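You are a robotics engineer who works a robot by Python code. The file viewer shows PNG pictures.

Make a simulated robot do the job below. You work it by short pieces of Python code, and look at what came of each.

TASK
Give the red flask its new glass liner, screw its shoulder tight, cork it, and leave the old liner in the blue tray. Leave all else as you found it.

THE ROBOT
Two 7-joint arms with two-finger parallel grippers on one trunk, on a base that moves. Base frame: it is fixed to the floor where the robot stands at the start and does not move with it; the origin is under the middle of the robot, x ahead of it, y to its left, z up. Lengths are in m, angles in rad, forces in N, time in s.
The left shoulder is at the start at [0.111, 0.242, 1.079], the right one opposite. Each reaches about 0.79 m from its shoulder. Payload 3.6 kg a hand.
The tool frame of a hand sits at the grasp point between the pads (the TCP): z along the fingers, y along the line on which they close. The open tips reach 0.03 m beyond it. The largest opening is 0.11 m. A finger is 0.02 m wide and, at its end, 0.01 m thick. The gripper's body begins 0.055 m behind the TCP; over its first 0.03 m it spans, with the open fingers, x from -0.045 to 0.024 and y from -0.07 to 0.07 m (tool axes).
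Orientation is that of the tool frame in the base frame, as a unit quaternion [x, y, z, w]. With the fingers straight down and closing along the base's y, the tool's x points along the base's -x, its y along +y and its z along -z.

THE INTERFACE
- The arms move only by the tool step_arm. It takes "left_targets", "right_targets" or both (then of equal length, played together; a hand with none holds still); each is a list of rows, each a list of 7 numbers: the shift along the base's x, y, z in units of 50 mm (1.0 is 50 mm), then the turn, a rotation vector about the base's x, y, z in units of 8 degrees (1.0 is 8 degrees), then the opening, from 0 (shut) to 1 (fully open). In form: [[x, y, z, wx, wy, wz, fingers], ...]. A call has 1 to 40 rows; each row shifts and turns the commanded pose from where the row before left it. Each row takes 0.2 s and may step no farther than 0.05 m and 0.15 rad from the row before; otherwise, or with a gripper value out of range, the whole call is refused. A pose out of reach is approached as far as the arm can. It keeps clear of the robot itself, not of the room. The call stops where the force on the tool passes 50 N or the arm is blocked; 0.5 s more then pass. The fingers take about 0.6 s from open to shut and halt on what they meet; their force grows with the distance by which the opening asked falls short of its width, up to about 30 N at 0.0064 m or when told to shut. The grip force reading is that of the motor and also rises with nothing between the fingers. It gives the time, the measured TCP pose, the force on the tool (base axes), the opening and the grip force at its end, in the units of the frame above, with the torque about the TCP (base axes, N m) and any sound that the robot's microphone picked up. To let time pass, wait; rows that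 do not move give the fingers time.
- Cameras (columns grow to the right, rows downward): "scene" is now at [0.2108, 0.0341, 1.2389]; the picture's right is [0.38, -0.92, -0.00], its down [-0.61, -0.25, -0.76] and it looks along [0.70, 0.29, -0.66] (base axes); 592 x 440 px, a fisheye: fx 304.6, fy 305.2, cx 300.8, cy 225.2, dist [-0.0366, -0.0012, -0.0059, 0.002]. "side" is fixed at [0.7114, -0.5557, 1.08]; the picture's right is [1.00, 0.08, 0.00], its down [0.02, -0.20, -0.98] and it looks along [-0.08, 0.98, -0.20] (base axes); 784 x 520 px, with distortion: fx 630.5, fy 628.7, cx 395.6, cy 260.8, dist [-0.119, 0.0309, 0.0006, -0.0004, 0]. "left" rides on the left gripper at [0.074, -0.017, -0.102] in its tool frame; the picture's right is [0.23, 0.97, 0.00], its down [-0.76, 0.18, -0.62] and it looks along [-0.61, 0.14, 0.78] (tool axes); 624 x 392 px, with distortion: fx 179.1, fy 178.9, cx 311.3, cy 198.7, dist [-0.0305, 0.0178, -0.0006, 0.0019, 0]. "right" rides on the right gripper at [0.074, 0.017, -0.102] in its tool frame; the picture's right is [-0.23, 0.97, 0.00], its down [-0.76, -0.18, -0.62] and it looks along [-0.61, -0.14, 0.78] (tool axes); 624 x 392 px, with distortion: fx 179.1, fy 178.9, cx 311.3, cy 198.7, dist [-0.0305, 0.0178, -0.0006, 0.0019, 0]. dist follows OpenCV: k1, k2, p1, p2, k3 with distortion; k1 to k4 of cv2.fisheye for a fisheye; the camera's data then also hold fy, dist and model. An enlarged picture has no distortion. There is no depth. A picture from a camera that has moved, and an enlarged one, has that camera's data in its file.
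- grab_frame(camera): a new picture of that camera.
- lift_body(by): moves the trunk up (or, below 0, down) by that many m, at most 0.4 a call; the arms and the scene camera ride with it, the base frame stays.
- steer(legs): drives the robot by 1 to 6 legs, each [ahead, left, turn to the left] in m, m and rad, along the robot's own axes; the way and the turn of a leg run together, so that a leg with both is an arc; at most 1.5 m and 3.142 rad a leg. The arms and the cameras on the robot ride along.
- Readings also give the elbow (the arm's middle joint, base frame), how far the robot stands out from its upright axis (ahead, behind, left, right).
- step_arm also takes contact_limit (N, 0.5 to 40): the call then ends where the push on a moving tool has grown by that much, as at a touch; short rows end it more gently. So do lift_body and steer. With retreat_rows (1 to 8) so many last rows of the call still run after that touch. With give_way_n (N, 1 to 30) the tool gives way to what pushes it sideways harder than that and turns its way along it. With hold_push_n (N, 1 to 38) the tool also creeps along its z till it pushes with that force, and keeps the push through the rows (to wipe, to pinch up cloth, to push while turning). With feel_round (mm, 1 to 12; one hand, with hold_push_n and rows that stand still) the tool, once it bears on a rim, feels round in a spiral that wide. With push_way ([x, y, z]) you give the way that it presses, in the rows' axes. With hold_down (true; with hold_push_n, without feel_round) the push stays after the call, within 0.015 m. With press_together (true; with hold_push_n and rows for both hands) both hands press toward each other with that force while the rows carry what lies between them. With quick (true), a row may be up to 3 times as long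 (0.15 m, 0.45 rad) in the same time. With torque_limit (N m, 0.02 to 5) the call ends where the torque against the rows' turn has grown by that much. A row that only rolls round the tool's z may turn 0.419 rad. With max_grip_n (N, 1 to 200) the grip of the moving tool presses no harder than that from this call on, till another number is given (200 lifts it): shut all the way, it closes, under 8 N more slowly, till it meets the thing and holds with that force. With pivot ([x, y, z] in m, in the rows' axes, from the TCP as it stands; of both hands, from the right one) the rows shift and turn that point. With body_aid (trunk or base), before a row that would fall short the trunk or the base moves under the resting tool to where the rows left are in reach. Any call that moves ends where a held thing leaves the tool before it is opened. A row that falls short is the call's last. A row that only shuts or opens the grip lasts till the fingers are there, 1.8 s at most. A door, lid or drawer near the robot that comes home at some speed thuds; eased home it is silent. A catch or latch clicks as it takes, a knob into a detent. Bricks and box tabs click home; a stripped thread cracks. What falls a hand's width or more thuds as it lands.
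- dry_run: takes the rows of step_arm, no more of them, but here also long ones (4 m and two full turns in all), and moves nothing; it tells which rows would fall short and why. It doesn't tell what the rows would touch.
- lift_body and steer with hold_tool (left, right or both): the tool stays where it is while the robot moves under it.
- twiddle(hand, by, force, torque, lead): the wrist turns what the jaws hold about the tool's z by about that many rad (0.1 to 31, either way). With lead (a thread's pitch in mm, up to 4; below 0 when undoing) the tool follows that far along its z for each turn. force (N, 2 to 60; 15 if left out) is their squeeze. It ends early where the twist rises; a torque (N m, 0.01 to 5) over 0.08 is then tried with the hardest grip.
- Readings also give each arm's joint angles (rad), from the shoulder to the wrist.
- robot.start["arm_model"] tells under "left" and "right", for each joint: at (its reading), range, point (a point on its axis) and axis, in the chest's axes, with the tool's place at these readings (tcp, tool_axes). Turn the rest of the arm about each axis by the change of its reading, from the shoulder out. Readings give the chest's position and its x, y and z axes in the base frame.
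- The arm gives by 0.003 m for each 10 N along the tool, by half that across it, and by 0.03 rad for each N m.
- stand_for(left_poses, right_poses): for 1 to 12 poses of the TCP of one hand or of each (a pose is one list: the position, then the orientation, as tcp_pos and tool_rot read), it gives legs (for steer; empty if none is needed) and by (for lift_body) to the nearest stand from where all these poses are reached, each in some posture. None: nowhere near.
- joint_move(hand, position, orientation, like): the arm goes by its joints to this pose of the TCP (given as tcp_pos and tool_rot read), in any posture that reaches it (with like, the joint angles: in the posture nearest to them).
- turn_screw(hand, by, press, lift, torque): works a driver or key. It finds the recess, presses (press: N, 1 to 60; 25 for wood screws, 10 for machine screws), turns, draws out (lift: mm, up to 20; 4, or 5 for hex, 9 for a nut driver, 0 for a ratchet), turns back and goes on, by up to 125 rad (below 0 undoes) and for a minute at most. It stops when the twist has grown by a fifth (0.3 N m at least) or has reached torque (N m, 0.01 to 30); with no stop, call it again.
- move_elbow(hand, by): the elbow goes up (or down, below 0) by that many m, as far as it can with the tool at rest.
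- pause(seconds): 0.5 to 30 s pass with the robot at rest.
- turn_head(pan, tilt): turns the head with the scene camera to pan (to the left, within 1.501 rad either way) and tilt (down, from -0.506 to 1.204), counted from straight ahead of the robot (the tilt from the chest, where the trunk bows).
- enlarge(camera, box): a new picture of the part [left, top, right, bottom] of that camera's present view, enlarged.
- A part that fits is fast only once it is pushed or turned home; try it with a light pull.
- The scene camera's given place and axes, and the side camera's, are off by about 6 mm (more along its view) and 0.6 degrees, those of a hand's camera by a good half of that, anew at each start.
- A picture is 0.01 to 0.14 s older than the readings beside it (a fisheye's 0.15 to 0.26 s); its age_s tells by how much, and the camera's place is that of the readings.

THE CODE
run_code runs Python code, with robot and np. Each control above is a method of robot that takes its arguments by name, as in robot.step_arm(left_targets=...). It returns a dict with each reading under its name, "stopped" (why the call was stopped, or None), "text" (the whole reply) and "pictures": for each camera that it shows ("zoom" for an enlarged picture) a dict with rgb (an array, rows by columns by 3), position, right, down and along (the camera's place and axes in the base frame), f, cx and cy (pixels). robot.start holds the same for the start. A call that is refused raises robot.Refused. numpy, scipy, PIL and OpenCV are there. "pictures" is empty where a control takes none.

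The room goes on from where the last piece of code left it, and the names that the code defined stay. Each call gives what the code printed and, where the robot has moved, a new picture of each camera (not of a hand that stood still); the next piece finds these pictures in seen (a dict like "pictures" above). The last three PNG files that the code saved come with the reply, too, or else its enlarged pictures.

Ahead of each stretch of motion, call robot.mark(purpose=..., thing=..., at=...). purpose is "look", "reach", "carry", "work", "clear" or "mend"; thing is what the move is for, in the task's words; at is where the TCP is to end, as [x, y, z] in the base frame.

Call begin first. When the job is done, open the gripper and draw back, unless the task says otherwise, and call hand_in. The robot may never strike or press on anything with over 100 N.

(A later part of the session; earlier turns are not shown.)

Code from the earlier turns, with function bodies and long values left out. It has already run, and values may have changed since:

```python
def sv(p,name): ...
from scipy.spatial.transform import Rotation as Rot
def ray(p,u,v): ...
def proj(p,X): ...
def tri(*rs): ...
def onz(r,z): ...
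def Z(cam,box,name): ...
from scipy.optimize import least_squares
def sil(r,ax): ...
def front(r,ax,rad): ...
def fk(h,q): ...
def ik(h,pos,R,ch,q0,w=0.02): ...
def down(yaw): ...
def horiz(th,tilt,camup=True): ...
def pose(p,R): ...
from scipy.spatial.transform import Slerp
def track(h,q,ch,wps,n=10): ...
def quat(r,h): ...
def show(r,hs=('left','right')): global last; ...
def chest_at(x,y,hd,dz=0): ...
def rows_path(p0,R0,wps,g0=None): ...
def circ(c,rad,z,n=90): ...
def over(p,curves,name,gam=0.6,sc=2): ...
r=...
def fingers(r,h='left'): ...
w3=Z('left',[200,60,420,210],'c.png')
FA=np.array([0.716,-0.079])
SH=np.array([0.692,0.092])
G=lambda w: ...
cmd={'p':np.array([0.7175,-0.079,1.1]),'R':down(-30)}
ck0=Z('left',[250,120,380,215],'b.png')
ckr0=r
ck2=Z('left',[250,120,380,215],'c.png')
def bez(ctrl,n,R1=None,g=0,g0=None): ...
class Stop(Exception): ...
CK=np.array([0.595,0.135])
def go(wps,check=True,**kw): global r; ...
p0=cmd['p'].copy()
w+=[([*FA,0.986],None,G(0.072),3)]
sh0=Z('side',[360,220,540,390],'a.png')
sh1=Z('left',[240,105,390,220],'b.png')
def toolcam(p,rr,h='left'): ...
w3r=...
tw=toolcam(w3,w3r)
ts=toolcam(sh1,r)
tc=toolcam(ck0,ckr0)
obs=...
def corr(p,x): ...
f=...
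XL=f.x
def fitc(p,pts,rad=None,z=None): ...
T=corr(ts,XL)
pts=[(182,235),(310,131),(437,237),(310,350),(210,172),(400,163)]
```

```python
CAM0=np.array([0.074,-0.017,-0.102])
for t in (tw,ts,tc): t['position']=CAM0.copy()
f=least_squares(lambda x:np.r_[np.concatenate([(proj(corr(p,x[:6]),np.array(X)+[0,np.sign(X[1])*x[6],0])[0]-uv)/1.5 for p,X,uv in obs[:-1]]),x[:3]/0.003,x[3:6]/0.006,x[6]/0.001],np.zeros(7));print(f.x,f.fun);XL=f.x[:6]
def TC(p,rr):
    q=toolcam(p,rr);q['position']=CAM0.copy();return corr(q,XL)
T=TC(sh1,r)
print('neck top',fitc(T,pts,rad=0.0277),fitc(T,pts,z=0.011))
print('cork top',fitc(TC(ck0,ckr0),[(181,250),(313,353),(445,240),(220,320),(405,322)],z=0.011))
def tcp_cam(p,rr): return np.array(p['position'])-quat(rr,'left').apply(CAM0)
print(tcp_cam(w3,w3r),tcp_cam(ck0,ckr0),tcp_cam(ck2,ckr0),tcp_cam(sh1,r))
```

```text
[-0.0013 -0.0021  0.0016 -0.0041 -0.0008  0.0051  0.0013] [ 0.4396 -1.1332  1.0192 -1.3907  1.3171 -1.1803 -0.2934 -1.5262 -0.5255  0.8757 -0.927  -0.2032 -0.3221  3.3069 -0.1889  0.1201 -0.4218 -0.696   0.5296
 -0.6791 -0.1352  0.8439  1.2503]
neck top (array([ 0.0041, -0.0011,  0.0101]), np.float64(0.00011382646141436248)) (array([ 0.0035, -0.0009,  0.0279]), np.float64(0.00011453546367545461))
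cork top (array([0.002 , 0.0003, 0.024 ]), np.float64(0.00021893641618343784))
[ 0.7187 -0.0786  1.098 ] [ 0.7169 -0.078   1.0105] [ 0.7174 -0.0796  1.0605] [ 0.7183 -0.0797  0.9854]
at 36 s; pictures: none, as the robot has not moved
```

```python
cmd['p']=np.array([0.7185,-0.0794,0.986]); CK=np.array([0.596,0.135])
robot.mark(purpose='work',thing='shoulder',at=[*FA,0.986])
go([([*FA,0.986],None,G(0.064),1),([*FA,0.986],None,0,1)])
r=robot.twiddle(hand='left',by=-3.2,force=30,torque=2.0,lead=-3); show(r); print(r['text'][-600:])
sh2=Z('side',[360,220,540,390],'a.png')
```

```text
t 36.9 stopped: None
left [ 0.7165 -0.0787  0.9861] z [ 0.001   0.0039 -1.    ] y [0.4986 0.8668 0.0039] F [2.6, -0.5, -0.3] M [0.01, -0.02, -0.01] gap 0.0551 30.0 
   q [1.855, 0.585, -1.751, 1.906, 2.175, -1.728, 1.569] elb [0.6838, 0.2068, 1.2147]
   left joints allow a turn about the tool's z of : [5.236, -1.92]
   right [0.7062, -0.0791, 0.8427] [-1.2, 0.2, 1.9] [-0.01, -0.08, 0.0] 0.0954
t 46.6 stopped: None
left [ 0.716  -0.0793  0.989 ] z [-0.0058 -0.0068 -1.    ] y [ 0.4641  0.8857 -0.0087] F [-0.5, -0.4, 0.3] M [0.0, 0.01, -0.03] gap 0.0695 0.0 
   q [1.916, 0.579, -1.813, 1.906, 2.189, -1.66, 1.567] elb [0.6824, 0.205, 1.2264]
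right [ 0.7061 -0.0783  0.8421] z [ 0.9848  0.0685 -0.1594] y [ 0.0696 -0.9976  0.0015] F [-1.0, 0.5, 1.9] M [0.02, -0.01, 0.08] gap 0.0954 30.0 
   q [1.051, -0.028, -1.97, 1.545, -0.026, -1.756, -0.733] elb [0.4949, -0.3596, 0.9799]
   left_mean force : [0.11, -0.62, -1.98]
   right_mean force : [-0.58, 1.27, 2.24]
   fingers rolled : -3.194
   strokes : 3
ht_wrist_force: [-1.0, 0.5, 1.9]
right_mean force: [-0.58, 1.27, 2.24]
right_moment: [0.02, -0.01, 0.08]
right_finger_gap: 0.0954
right_finger_force: 30.0
right_joint angles: [1.051, -0.028, -1.97, 1.545, -0.026, -1.756, -0.733]
right_elbow: [0.4949, -0.3596, 0.9799]
trunk travel left (down, up): [-0.297, 0.466]
robot x, y, heading: [0.2473, -0.082, -0.254]
stands out: [0.505, 0.285, 0.455, 0.302]
chest position: [0.3008, -0.0973, 1.1846]
chest axes: [[0.9568, -0.2489, -0.15], [0.2517, 0.9678, -0.0001], [0.1452, -0.0376, 0.9887]]
head pan, tilt: [0.393, 0.714]
fingers rolled: -3.194
strokes: 3
at 47 s; pictures: scene, left, side, a.png
```

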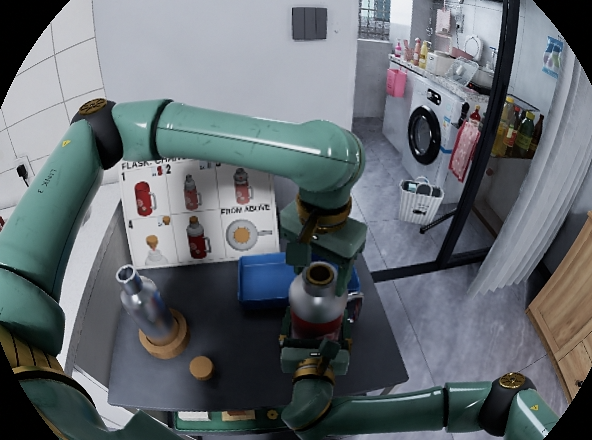

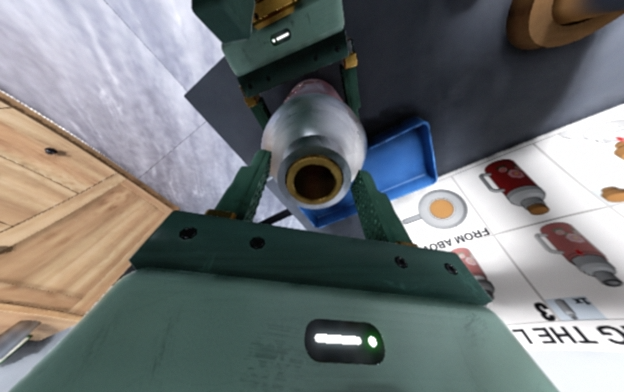

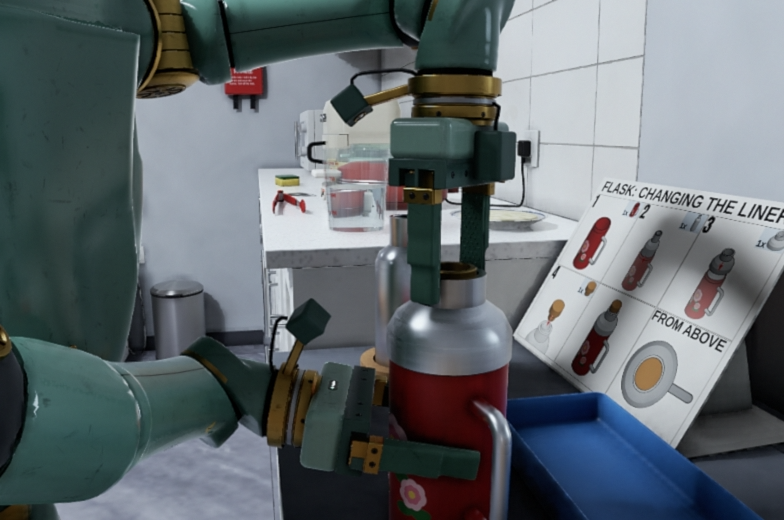

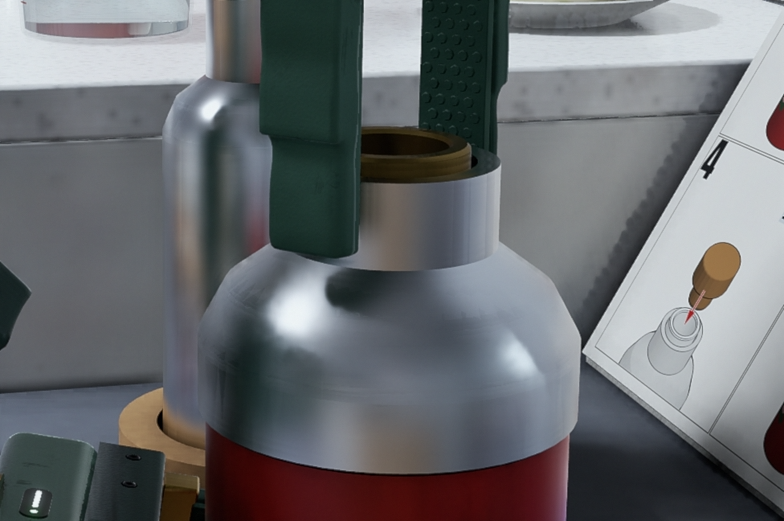

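```python
r=robot.twiddle(hand='left',by=-9.4,force=25,lead=-3); show(r)
sh3=Z('side',[360,220,540,390],'a.png')
```

```text
t 69.2 stopped: None
left [ 0.7155 -0.0781  0.9956] z [-0.002  -0.0077 -1.    ] y [ 0.4859  0.874  -0.0077] F [-0.5, -0.9, -0.7] M [-0.01, 0.01, 0.0] gap 0.0686 0.0 
   q [1.993, 0.565, -1.89, 1.908, 2.206, -1.585, 1.499] elb [0.6776, 0.2048, 1.2486]
right [ 0.7062 -0.0785  0.8421] z [ 0.9848  0.0685 -0.1594] y [ 0.0696 -0.9976  0.0015] F [-0.1, -0.1, 2.1] M [0.03, 0.01, 0.01] gap 0.0954 30.4 
   q [1.049, -0.028, -1.97, 1.545, -0.024, -1.758, -0.733] elb [0.4949, -0.3596, 0.9799]
   left_mean force : [-0.61, 0.25, -1.72]
   right_mean force : [-0.11, 0.03, 2.05]
   fingers rolled : -9.407
   strokes : 5
at 69 s; pictures: scene, left, side, a.png
```

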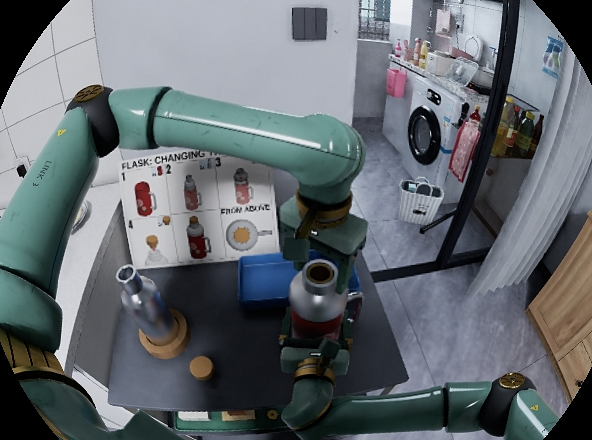

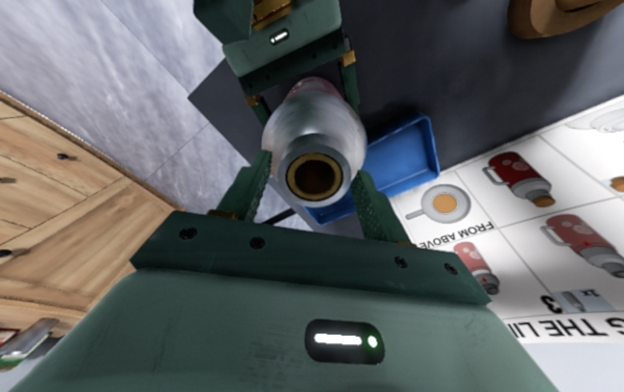

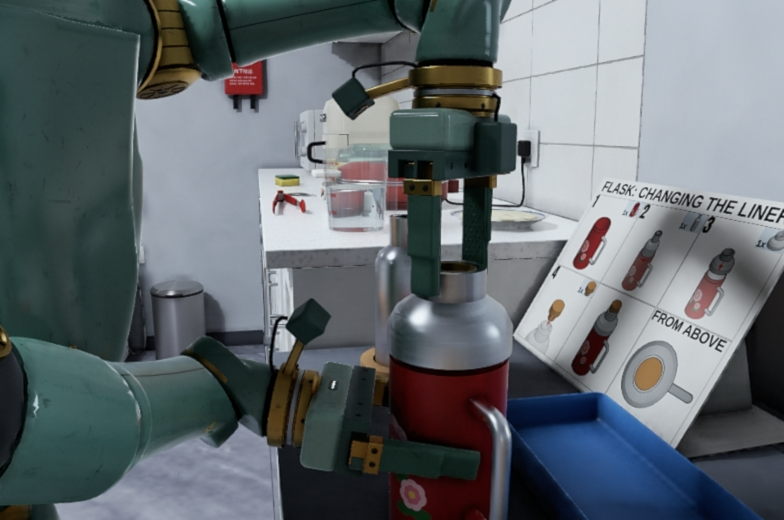

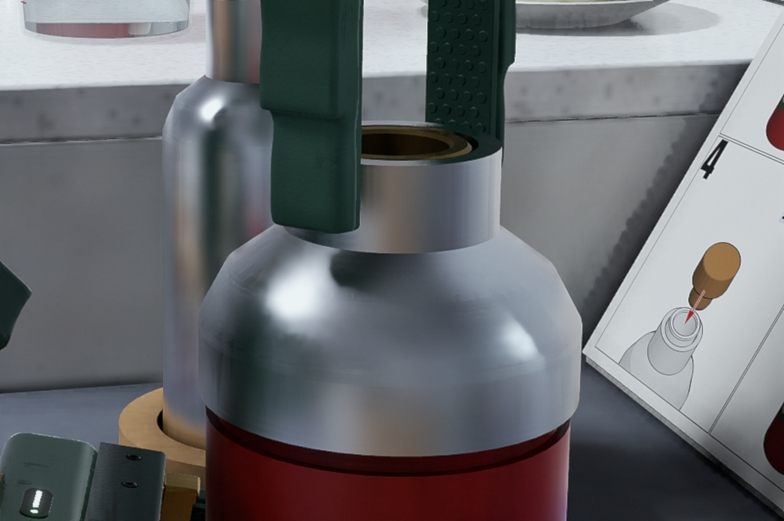

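```python
r=robot.twiddle(hand='left',by=-8.0,force=25,lead=-3); show(r)
sh4=Z('side',[360,220,540,390],'a.png')
```

```text
t 86.6 stopped: it has come off its thread and is still held
left [ 0.7156 -0.0771  1.0024] z [-0.0024 -0.0038 -1.    ] y [-0.874   0.486   0.0003] F [-0.3, 0.0, -0.4] M [-0.01, 0.01, -0.02] gap 0.0536 22.7 
   q [2.265, 0.452, -2.21, 1.909, 2.307, -1.276, 2.878] elb [0.66, 0.1796, 1.3152]
right [ 0.7062 -0.0785  0.8421] z [ 0.985   0.0685 -0.1581] y [ 0.0696 -0.9976  0.0016] F [-0.4, -0.2, 2.7] M [-0.03, -0.04, 0.02] gap 0.0954 29.8 
   q [1.049, -0.028, -1.97, 1.545, -0.026, -1.758, -0.733] elb [0.498, -0.361, 0.9796]
   fingers rolled : -7.854
   strokes : 4
at 87 s; pictures: scene, left, side, a.png
```

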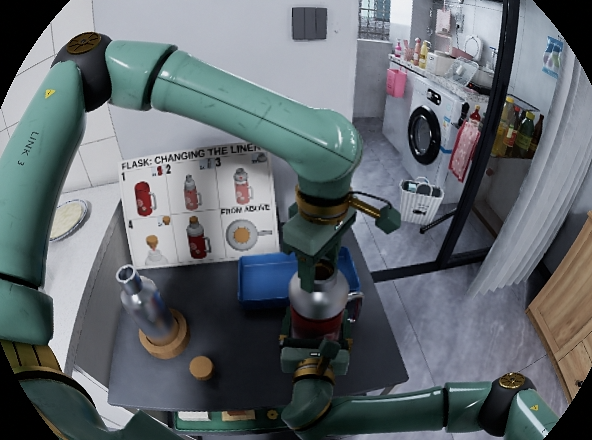

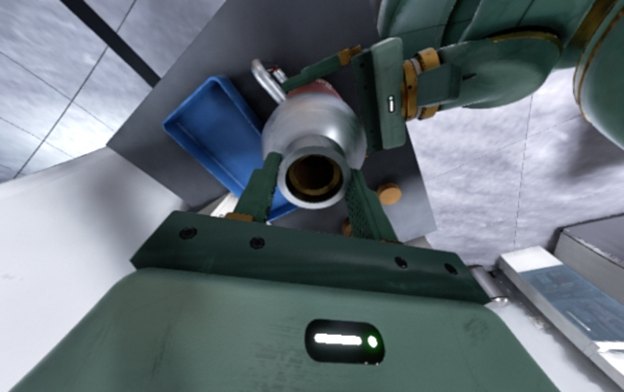

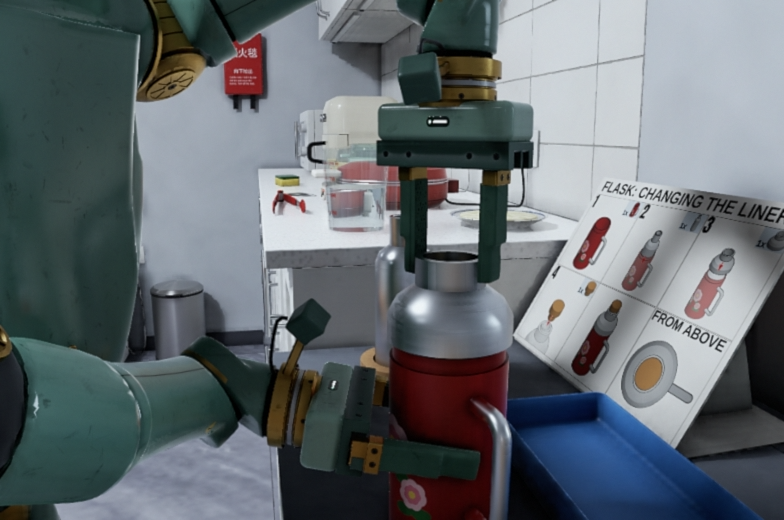

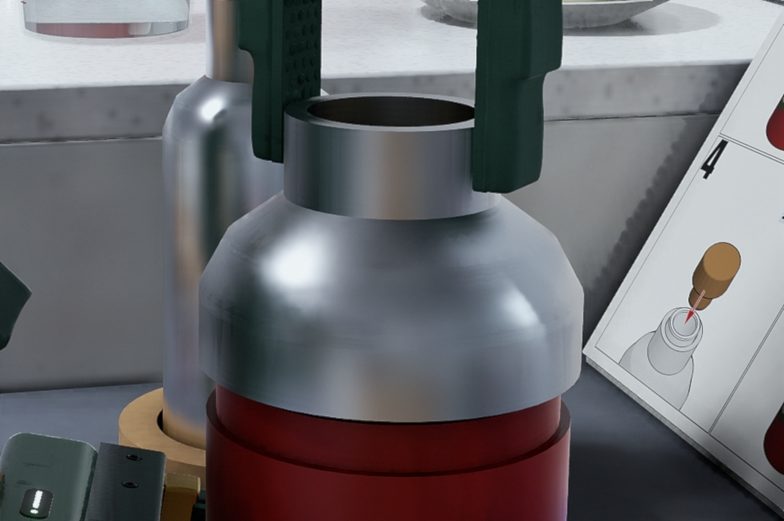

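```python
shr=r; shc=Z('left',[240,105,390,220],'c.png')
cmd['p']=np.array([0.7157,-0.0778,1.0024]);cmd['R']=quat(r,'left')
robot.mark(purpose='carry',thing='shoulder',at=[*SH,0.833])
def chain(*parts):
    """parts: waypoint lists or functions that give one from the end of the part before"""
    s=(cmd['p'].copy(),cmd['R']);w=[]
    for a in parts:
        a=a() if callable(a) else a
        w+=a; cmd['p']=np.array(a[-1][0],float)
        for b in a:
            if b[1] is not None: cmd['R']=b[1]
    cmd['p'],cmd['R']=s; return w
w=chain([([0.7157,-0.078,1.02],None,0,2),([*FA,1.068],None,0,3)],lambda:bez([[0.716,-0.07,1.10],[*SH,1.13],[*SH,1.0],[*SH,0.845]],15,R1=down(-25)))
print(np.array([a[0] for a in w]))
go(w)
if r['stopped'] is None: go([([*SH,0.826],None,0,7)],contact_limit=2.5)
```

```text
[[ 0.7157 -0.078   1.02  ]
 [ 0.716  -0.079   1.068 ]
 [ 0.7154 -0.0725  1.0766]
 [ 0.7128 -0.0529  1.0863]
 [ 0.7091 -0.026   1.0908]
 [ 0.7052  0.0011  1.0882]
 [ 0.7016  0.0265  1.0784]
 [ 0.6985  0.048   1.0615]
 [ 0.6961  0.0642  1.0395]
 [ 0.6944  0.0754  1.0144]
 [ 0.6934  0.0828  0.9878]
 [ 0.6927  0.0874  0.9607]
 [ 0.6923  0.09    0.9332]
 [ 0.6921  0.0914  0.9057]
 [ 0.692   0.0919  0.8781]
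 [ 0.692   0.092   0.856 ]
 [ 0.692   0.092   0.845 ]]
t 91.0 stopped: None
left [0.6943 0.0909 0.8446] z [ 0.0074 -0.0037 -1.    ] y [ 0.4237  0.9058 -0.0002] F [0.8, 0.2, -0.7] M [0.01, 0.0, 0.0] gap 0.0534 29.3 
   q [1.761, 1.045, -2.145, 2.115, 1.642, -1.295, 1.312] elb [0.6181, 0.3411, 1.1735]
   left joints allow a turn about the tool's z of : [4.189, -1.571]
   right [0.7062, -0.0786, 0.8421] [-1.2, -0.5, 1.9] [0.05, -0.02, 0.02] 0.0954
t 93.0 stopped: stopped in row 7 (left hand): the force on the tool changed by as much as was asked; the commanded pose now lies on the row's line, as far along as the tool got
left [0.6933 0.0913 0.8313] z [ 0.0069 -0.0056 -1.    ] y [ 0.422   0.9066 -0.0022] F [0.6, -0.2, 0.6] M [-0.01, 0.03, 0.0] gap 0.0534 29.8 
   q [1.719, 1.03, -2.145, 2.091, 1.6, -1.262, 1.312] elb [0.6201, 0.3297, 1.1651]
   left joints allow a turn about the tool's z of : [4.189, -1.571]
   stopped in row 7 (left hand) : the force on the tool changed by as much as was asked; the commanded pose now lies on the row's line, as far along as the tool got
   right [0.7062, -0.0786, 0.8421] [0.0, -0.8, 1.9] [0.03, 0.03, -0.02] 0.0954
at 93 s; pictures: scene, left, side, c.png
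```

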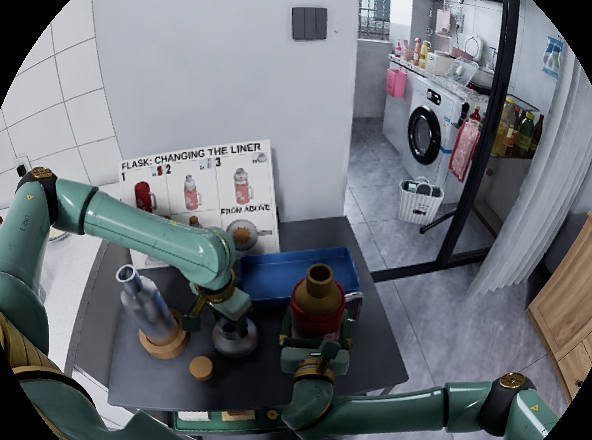

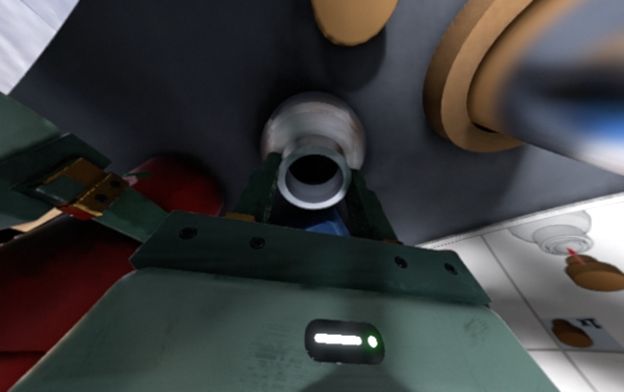

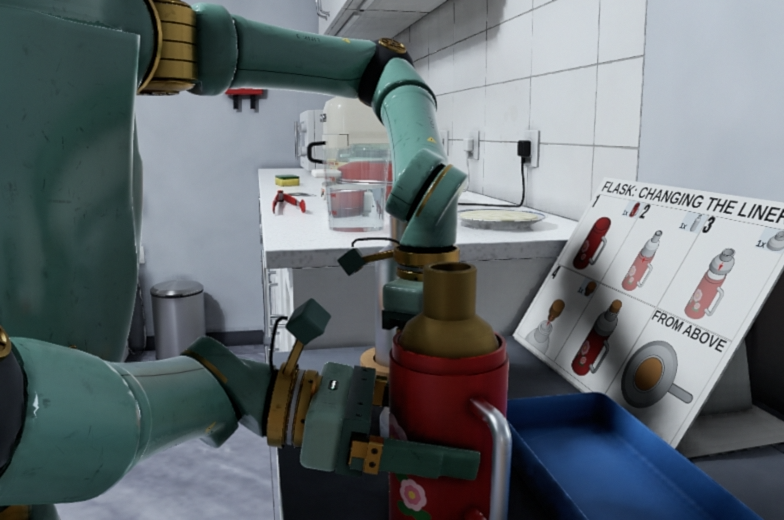

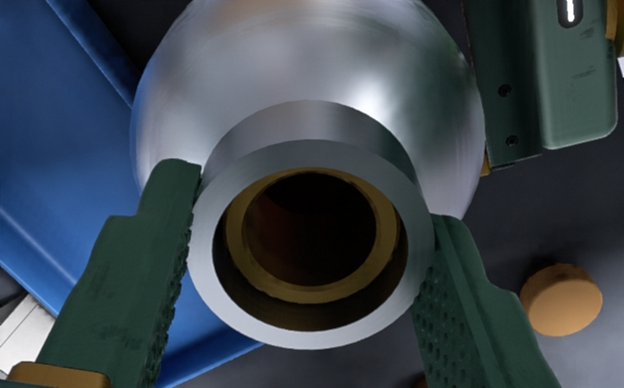

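```python
o1=Z('side',[370,250,530,400],'a.png');o2=Z('scene',[275,250,365,340],'b.png');o3=robot.grab_frame(camera='right')['pictures']['right'];sv(o3,'c.png')
SH=np.array([0.6936,0.0911]); cmd['p']=np.array([*SH,0.831]);cmd['R']=quat(r,'left')
robot.mark(purpose='clear',thing='shoulder',at=[*SH,0.87])
go([([*SH,0.831],None,G(0.075),1)])
robot.mark(purpose='reach',thing='old liner',at=[*FA,0.979])
w=chain([([*SH,0.865],None,G(0.075),2)],lambda:bez([[*SH,1.03],[*FA,1.09],[*FA,1.02]],10,R1=down(-30),g=G(0.066),g0=G(0.075)),[([*FA,0.979],None,G(0.06),3)])
go(w)
ol0=robot.enlarge(camera='left',box=[240,105,390,220])['pictures']['zoom'];olr=r
```

```text
t 93.5 stopped: None
left [0.6937 0.0913 0.8309] z [ 0.0069 -0.0056 -1.    ] y [ 0.422   0.9066 -0.0022] F [-0.1, -0.3, -1.1] M [0.0, 0.03, 0.02] gap 0.0755 0.1 
   q [1.717, 1.03, -2.145, 2.089, 1.6, -1.262, 1.311] elb [0.6201, 0.3297, 1.1651]
   left_mean force : [-0.2, 0.09, 0.36]
   right_mean force : [-0.4, -0.77, 1.9]
   left joints allow a turn about the tool's z of : [4.189, -1.571]
   right [0.7062, -0.0785, 0.8421] [-0.7, 0.3, 2.9] [0.01, 0.0, 0.05] 0.0954
t 96.9 stopped: None
left [ 0.7153 -0.0801  0.9796] z [-0.0009  0.0044 -1.    ] y [0.4969 0.8678 0.0034] F [0.5, 0.3, 0.0] M [-0.03, -0.01, 0.02] gap 0.0605 0.0 
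   q [2.023, 0.534, -1.972, 1.906, 2.18, -1.503, 1.464] elb [0.6799, 0.1964, 1.2529]
   left joints allow a turn about the tool's z of : [5.236, -1.92]
   right [0.7062, -0.0785, 0.8421] [0.3, 0.3, 2.6] [0.03, -0.05, -0.02] 0.0954
at 97 s; pictures: scene, left, side, a.png, b.png, c.png
```

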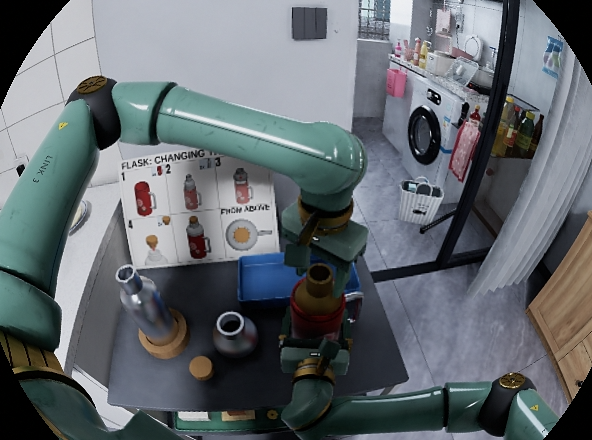

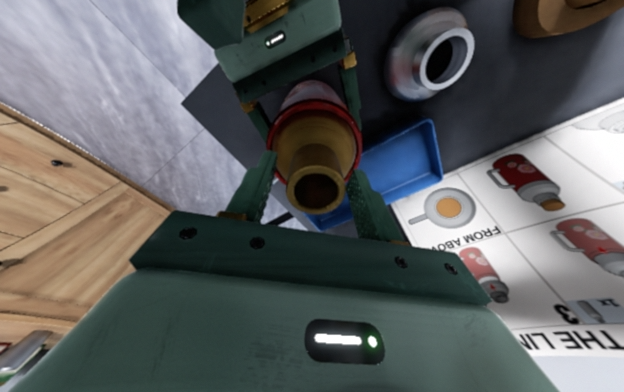

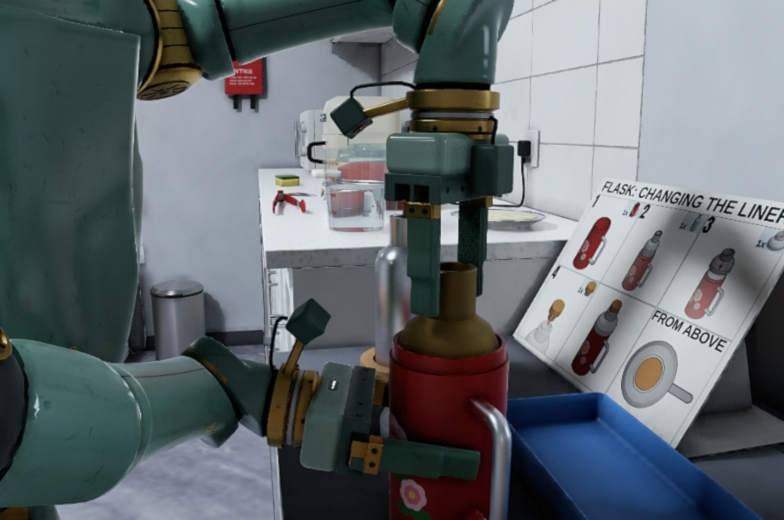

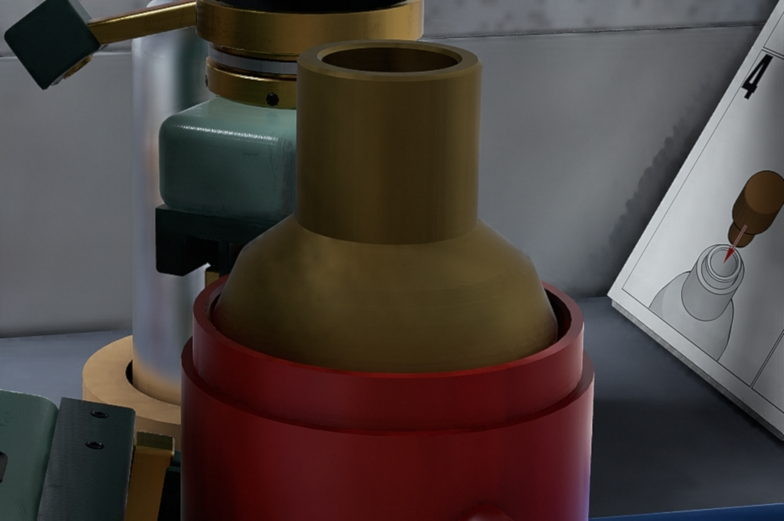

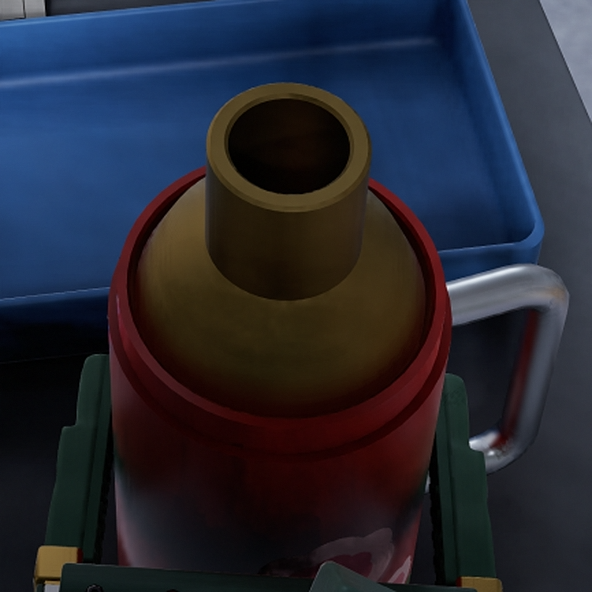

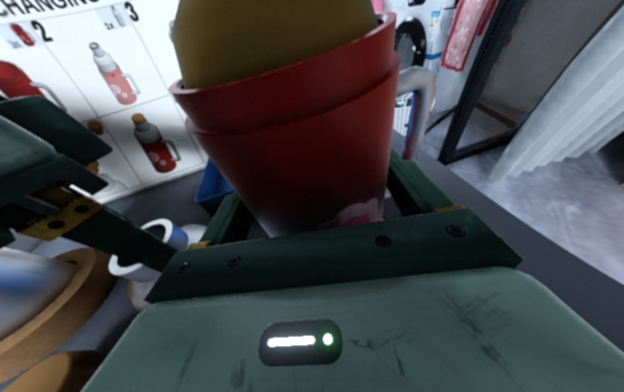

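```python
cmd['p']=np.array([0.7155,-0.0797,0.979])
robot.mark(purpose='carry',thing='old liner',at=[*FA,1.165])
go([([*FA,0.979],None,G(0.052),1),([*FA,0.979],None,0,1)],max_grip_n=18)
ol1=robot.enlarge(camera='left',box=[240,105,390,220])['pictures']['zoom'];olr1=r
go([([*FA,0.995],None,0,4),([*FA,1.15],None,0,9),([*FA,1.165],None,0,2)])
ol2=Z('side',[350,260,550,400],'a.png');ol3=Z('scene',[275,250,365,340],'b.png');ol4=robot.grab_frame(camera='right')['pictures']['right'];sv(ol4,'c.png');olr2=r
```

```text
t 98.0 stopped: None
left [ 0.7151 -0.0778  0.979 ] z [-0.0028  0.0049 -1.    ] y [0.4969 0.8678 0.0028] F [0.2, -0.3, 0.3] M [-0.01, 0.02, -0.01] gap 0.0416 17.6 
   q [2.019, 0.538, -1.972, 1.906, 2.18, -1.503, 1.459] elb [0.6791, 0.197, 1.2504]
   left joints allow a turn about the tool's z of : [5.236, -1.92]
   right [0.7062, -0.0785, 0.8421] [-0.4, -0.3, 1.6] [0.01, -0.05, 0.0] 0.0954
t 101.5 stopped: None
left [ 0.716  -0.0781  1.1632] z [-0.0009  0.0044 -1.    ] y [0.4969 0.8678 0.0034] F [-0.9, -0.8, -2.6] M [-0.02, 0.02, 0.01] gap 0.0416 17.7 
   q [2.398, 0.511, -1.89, 1.738, 2.738, -1.854, 1.44] elb [0.6324, 0.2023, 1.3544]
   left joints allow a turn about the tool's z of : [5.061, -1.745]
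   right [0.7063, -0.0785, 0.8421] [-0.4, 0.5, 3.1] [0.0, 0.0, 0.01] 0.0954
at 101 s; pictures: scene, left, side, a.png, b.png, c.png
```

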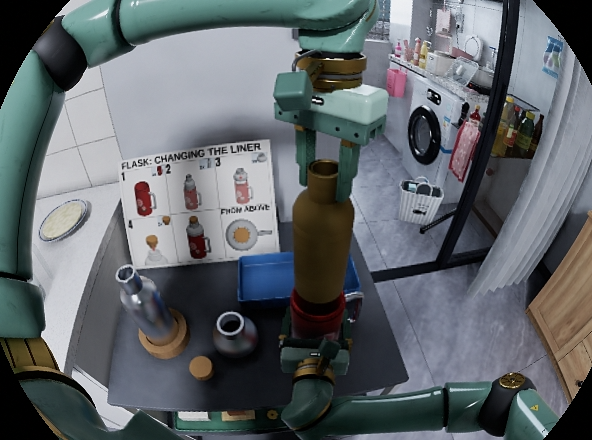

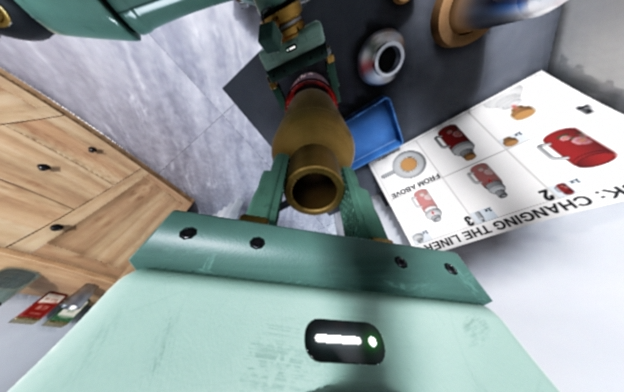

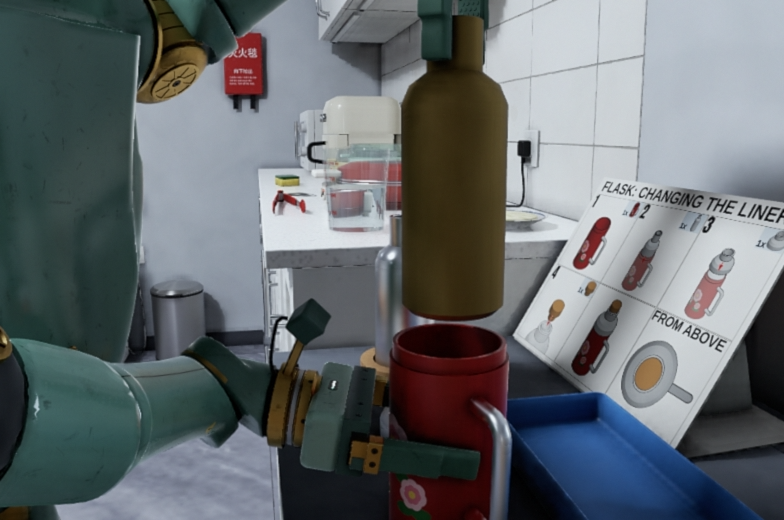

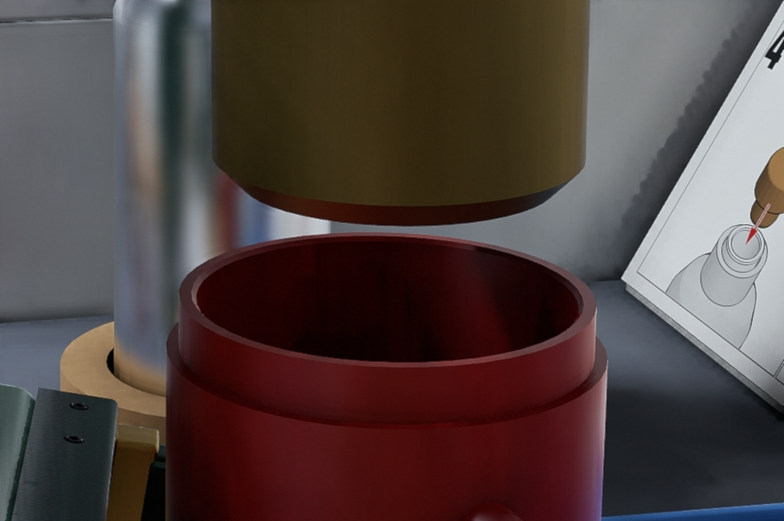

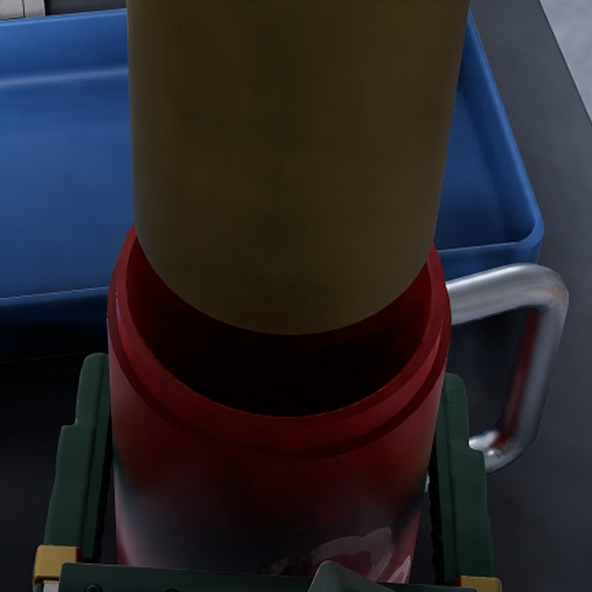

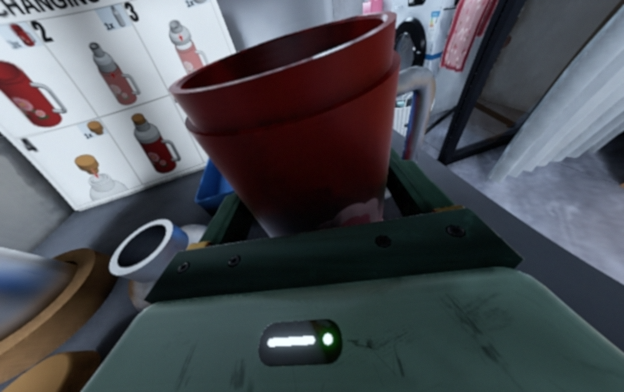

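```python
TR=np.array([0.863,0.010])
print([onz(ray(w3,u/2,v/2),0.788) for u,v in [(1103,218),(1172,478),(678,722),(536,545)]])
robot.mark(purpose='carry',thing='old liner',at=[*TR,0.978])
w=bez([[*TR,1.175],[*TR,1.175],[*TR,0.992]],13); print(np.array([a[0] for a in w]))
go(w)
if r['stopped'] is None: go([([*TR,0.972],None,0,10)],contact_limit=3)
a=Z('side',[500,370,720,500],'a.png');b=Z('scene',[225,200,365,320],'b.png')
```

```text
[array([0.7684, 0.1017, 0.788 ]), array([0.8934, 0.1352, 0.788 ]), array([ 0.9705, -0.1285,  0.788 ]), array([ 0.8403, -0.1673,  0.788 ])]
[[ 0.7255 -0.0732  1.1656]
 [ 0.7446 -0.0617  1.1669]
 [ 0.7684 -0.0473  1.1681]
 [ 0.7922 -0.0329  1.1683]
 [ 0.816  -0.0185  1.166 ]
 [ 0.8383 -0.005   1.1569]
 [ 0.8533  0.0041  1.1357]
 [ 0.8595  0.0079  1.1089]
 [ 0.8618  0.0093  1.0812]
 [ 0.8627  0.0098  1.0533]
 [ 0.863   0.01    1.0254]
 [ 0.863   0.01    1.0031]
 [ 0.863   0.01    0.992 ]]
t 104.5 stopped: None
left [0.862  0.0102 0.9926] z [-0.0028  0.0049 -1.    ] y [0.4969 0.8678 0.0028] F [0.2, 0.3, -3.2] M [-0.02, -0.02, -0.02] gap 0.0416 18.0 
   q [1.916, 0.651, -1.876, 1.398, 2.276, -1.705, 0.963] elb [0.6761, 0.224, 1.2243]
   left joints allow a turn about the tool's z of : [4.538, -2.269]
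   right [0.7062, -0.0785, 0.8421] [-0.8, -0.6, 2.9] [0.03, -0.04, -0.01] 0.0954
t 107.1 stopped: stopped in row 10 (left hand): the force on the tool changed by as much as was asked; the commanded pose now lies on the row's line, as far along as the tool got
left [0.8622 0.0119 0.975 ] z [-0.0028  0.0049 -1.    ] y [0.4969 0.8678 0.0028] F [0.3, -1.5, -2.5] M [0.02, 0.02, -0.01] gap 0.0416 18.0 
   q [1.878, 0.654, -1.876, 1.401, 2.234, -1.667, 0.951] elb [0.6773, 0.2296, 1.2115]
   left joints allow a turn about the tool's z of : [4.538, -2.269]
   stopped in row 10 (left hand) : the force on the tool changed by as much as was asked; the commanded pose now lies on the row's line, as far along as the tool got
   right [0.7062, -0.0785, 0.8421] [-1.2, -0.1, 2.9] [0.0, -0.03, -0.02] 0.0954
at 107 s; pictures: scene, left, side, a.png, b.png
```

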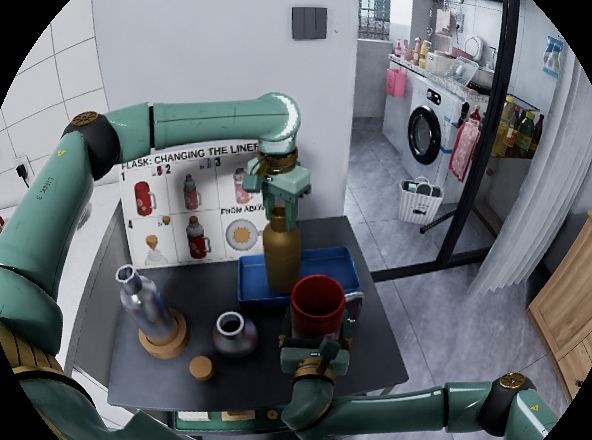

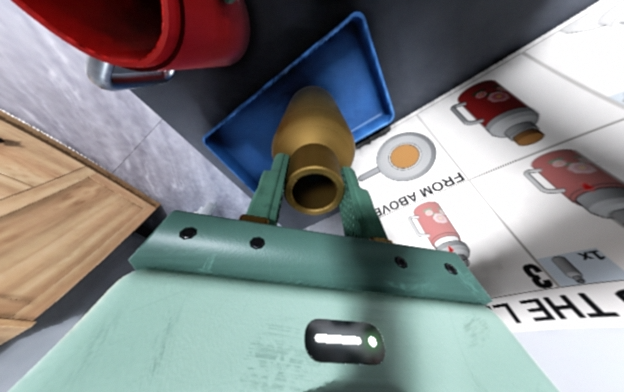

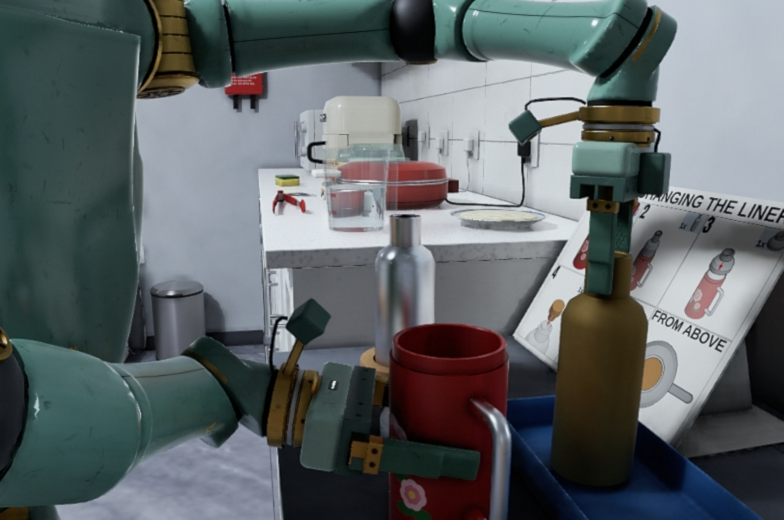

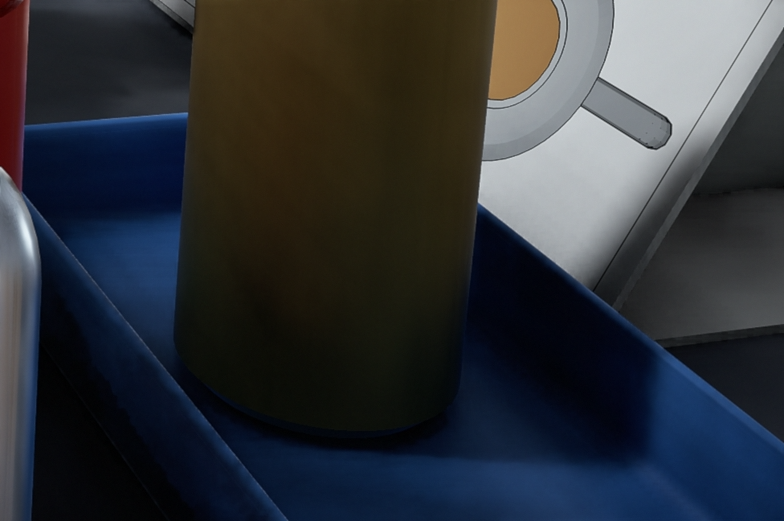

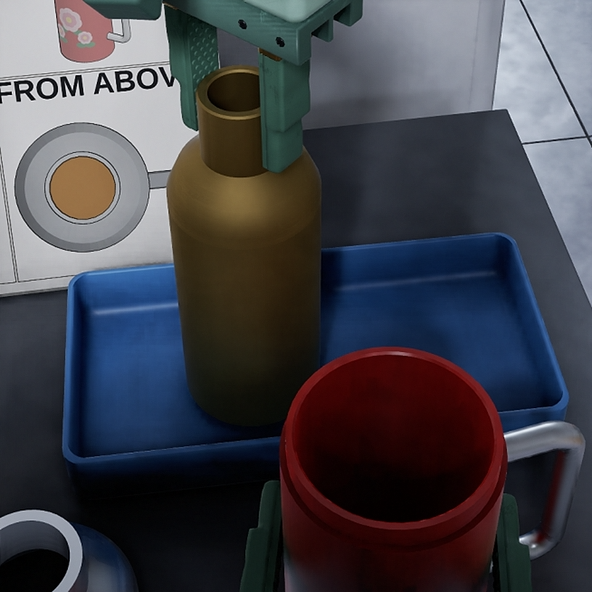

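```python
z=cmd['p'][2]-0.001
go([([*TR,z],None,0,1),([*TR,z],None,0,2)])
```

```text
t 107.7 stopped: None
left [0.8622 0.0116 0.9746] z [-0.0028  0.0049 -1.    ] y [0.4969 0.8678 0.0028] F [-0.9, 0.8, 0.7] M [-0.03, 0.03, 0.01] gap 0.0415 17.9 
   q [1.876, 0.653, -1.874, 1.398, 2.234, -1.667, 0.949] elb [0.6793, 0.2288, 1.2129]
   left_mean force : [-0.87, 0.29, 0.52]
   right_mean force : [0.06, -0.55, 1.97]
   left joints allow a turn about the tool's z of : [4.538, -2.269]
   right [0.7062, -0.0785, 0.8421] [-0.3, 0.3, 2.2] [0.01, 0.0, -0.02] 0.0954
at 108 s; pictures: scene, side
```

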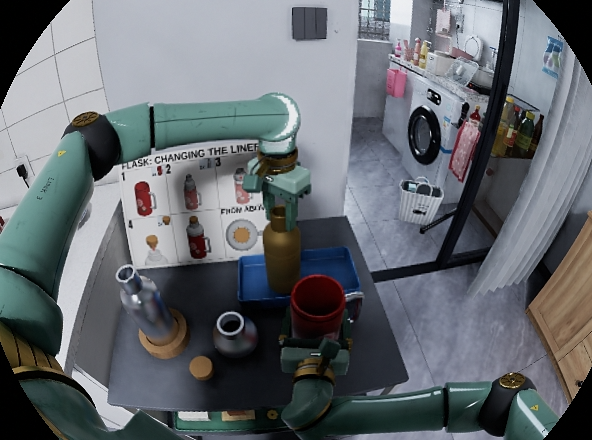

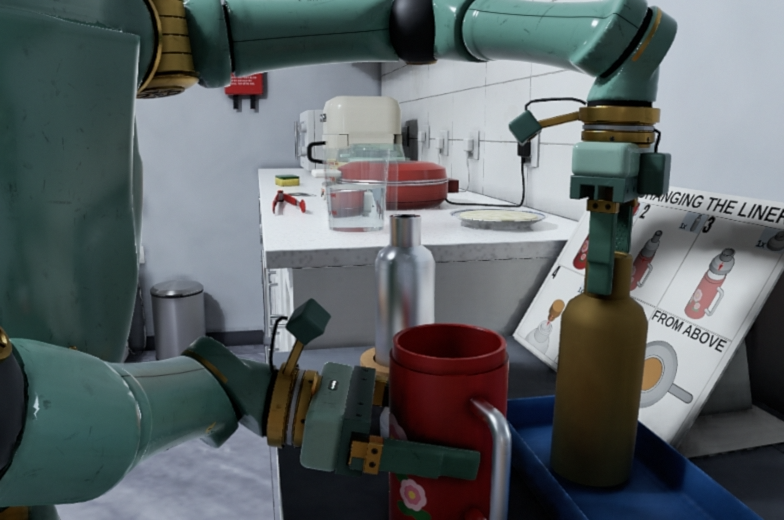

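```python
LA=np.array([0.659,0.256])
robot.mark(purpose='clear',thing='old liner',at=[*TR,1.02])
go([([*TR,z],None,G(0.066),1)])
cmd['p']=np.array([0.8624,0.0108,0.9746]);cmd['R']=Slerp([0,1],Rot.concatenate([down(-30),quat(r,'left')]))(0.5)
robot.mark(purpose='reach',thing='new liner',at=[*LA,0.975])
w=chain([([*TR,1.015],None,G(0.066),3)],lambda:bez([[*TR,1.07],[*LA,1.09],[*LA,1.02]],11,R1=down(-30),g=G(0.066)))
go(w)
nl0=Z('left',[240,85,390,200],'a.png');a=Z('side',[360,165,460,245],'b.png');sv(ol1,'c.png')
```

```text
t 108.4 stopped: None
left [0.862  0.011  0.9734] z [-0.0028  0.0049 -1.    ] y [0.4969 0.8678 0.0028] F [0.3, -0.3, -0.2] M [-0.02, -0.02, 0.0] gap 0.0654 0.0 
   q [1.874, 0.653, -1.874, 1.4, 2.232, -1.665, 0.949] elb [0.6782, 0.2263, 1.2108]
   left_mean force : [-0.44, -0.1, 0.26]
   right_mean force : [-0.61, -0.31, 2.19]
   left joints allow a turn about the tool's z of : [4.538, -2.269]
   right [0.7062, -0.0785, 0.8421] [-1.4, -0.6, 3.2] [0.01, -0.06, 0.03] 0.0954
t 111.7 stopped: None
left [0.6579 0.2573 1.0206] z [-0.0028  0.0049 -1.    ] y [0.4986 0.8668 0.0028] F [-0.1, 0.0, 0.3] M [0.02, 0.0, -0.04] gap 0.0654 0.1 
   q [2.311, 1.754, -1.977, 2.279, 2.391, -2.217, 1.068] elb [0.4407, 0.4378, 1.153]
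   left joints allow a turn about the tool's z of : [4.363, -1.92]
   right [0.7062, -0.0785, 0.8421] [0.0, -0.5, 2.6] [-0.05, -0.03, -0.01] 0.0954
at 112 s; pictures: scene, left, side, a.png, b.png, c.png
```

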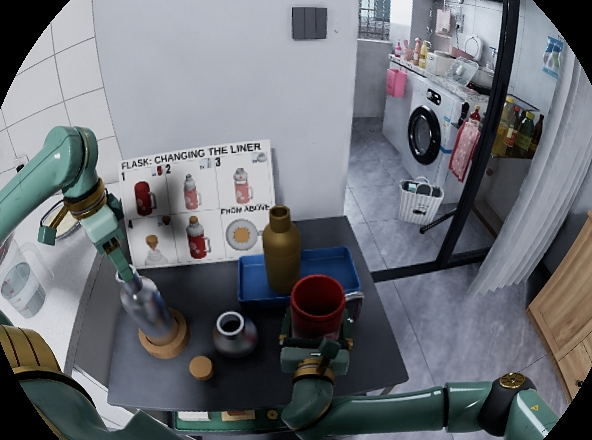

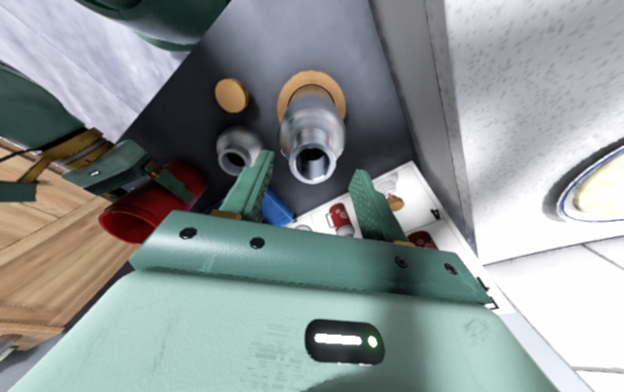

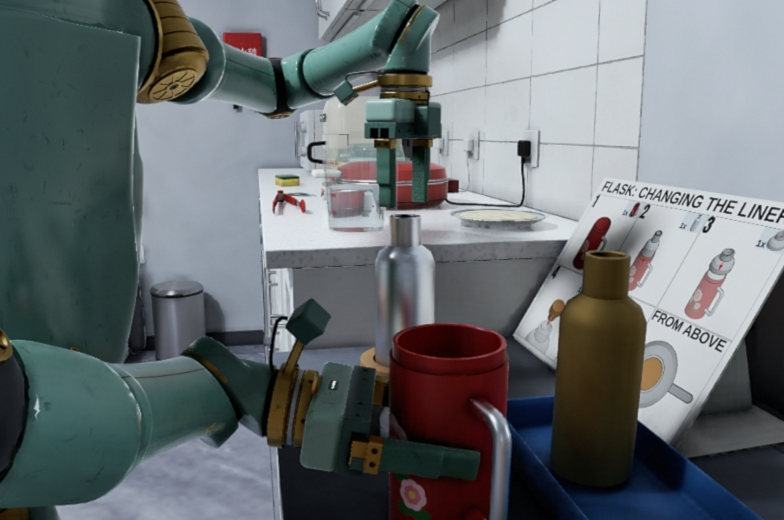

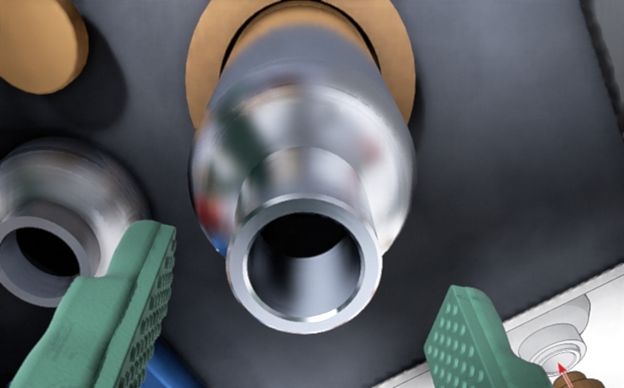

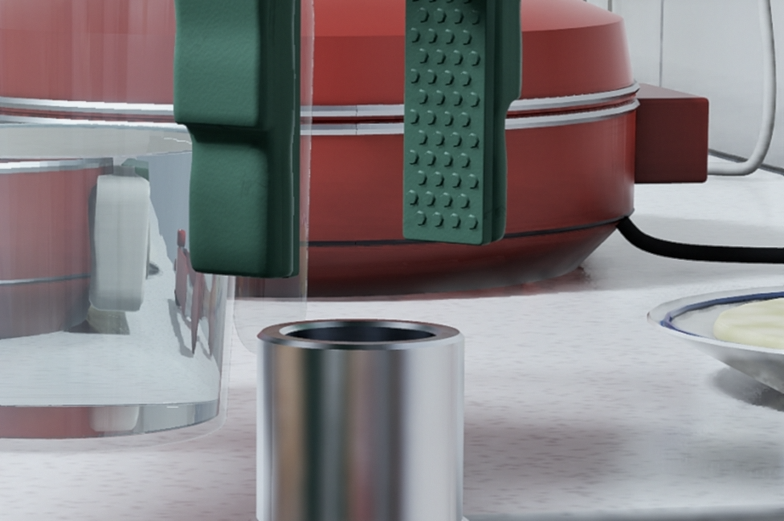

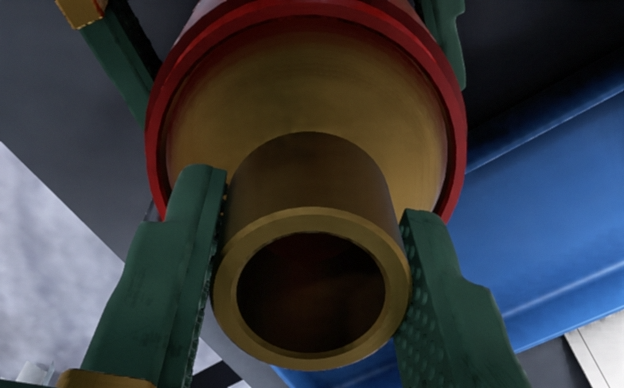

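```python
print('old in hand',fitc(TC(ol1,olr1),[(210,287),(311,206),(412,286),(311,372)],rad=0.0208))
pn=[(226,264),(304,194),(383,262),(304,335)]
print('new',fitc(TC(nl0,r),pn,rad=0.0208),fitc(TC(nl0,r),pn,z=0.046))
print('side px/mm',(464-257)/41.6,'mid',((190+299)/2*0.78+(403+505)/2*0.84)/1.62,'neck',(464+257)/2,'dz',(334-259)/4.98)
```

```text
old in hand (array([ 0.0017, -0.0004, -0.002 ]), np.float64(0.0002075018010025756))
new (array([-0.0007, -0.0008,  0.0427]), np.float64(6.213849455133369e-05)) (array([-0.0024, -0.0003,  0.0213]), np.float64(6.341130986873417e-05))
side px/mm 4.975961538461538 mid 353.1296296296296 neck 360.5 dz 15.06024096385542
at 112 s; pictures: none, as the robot has not moved
```

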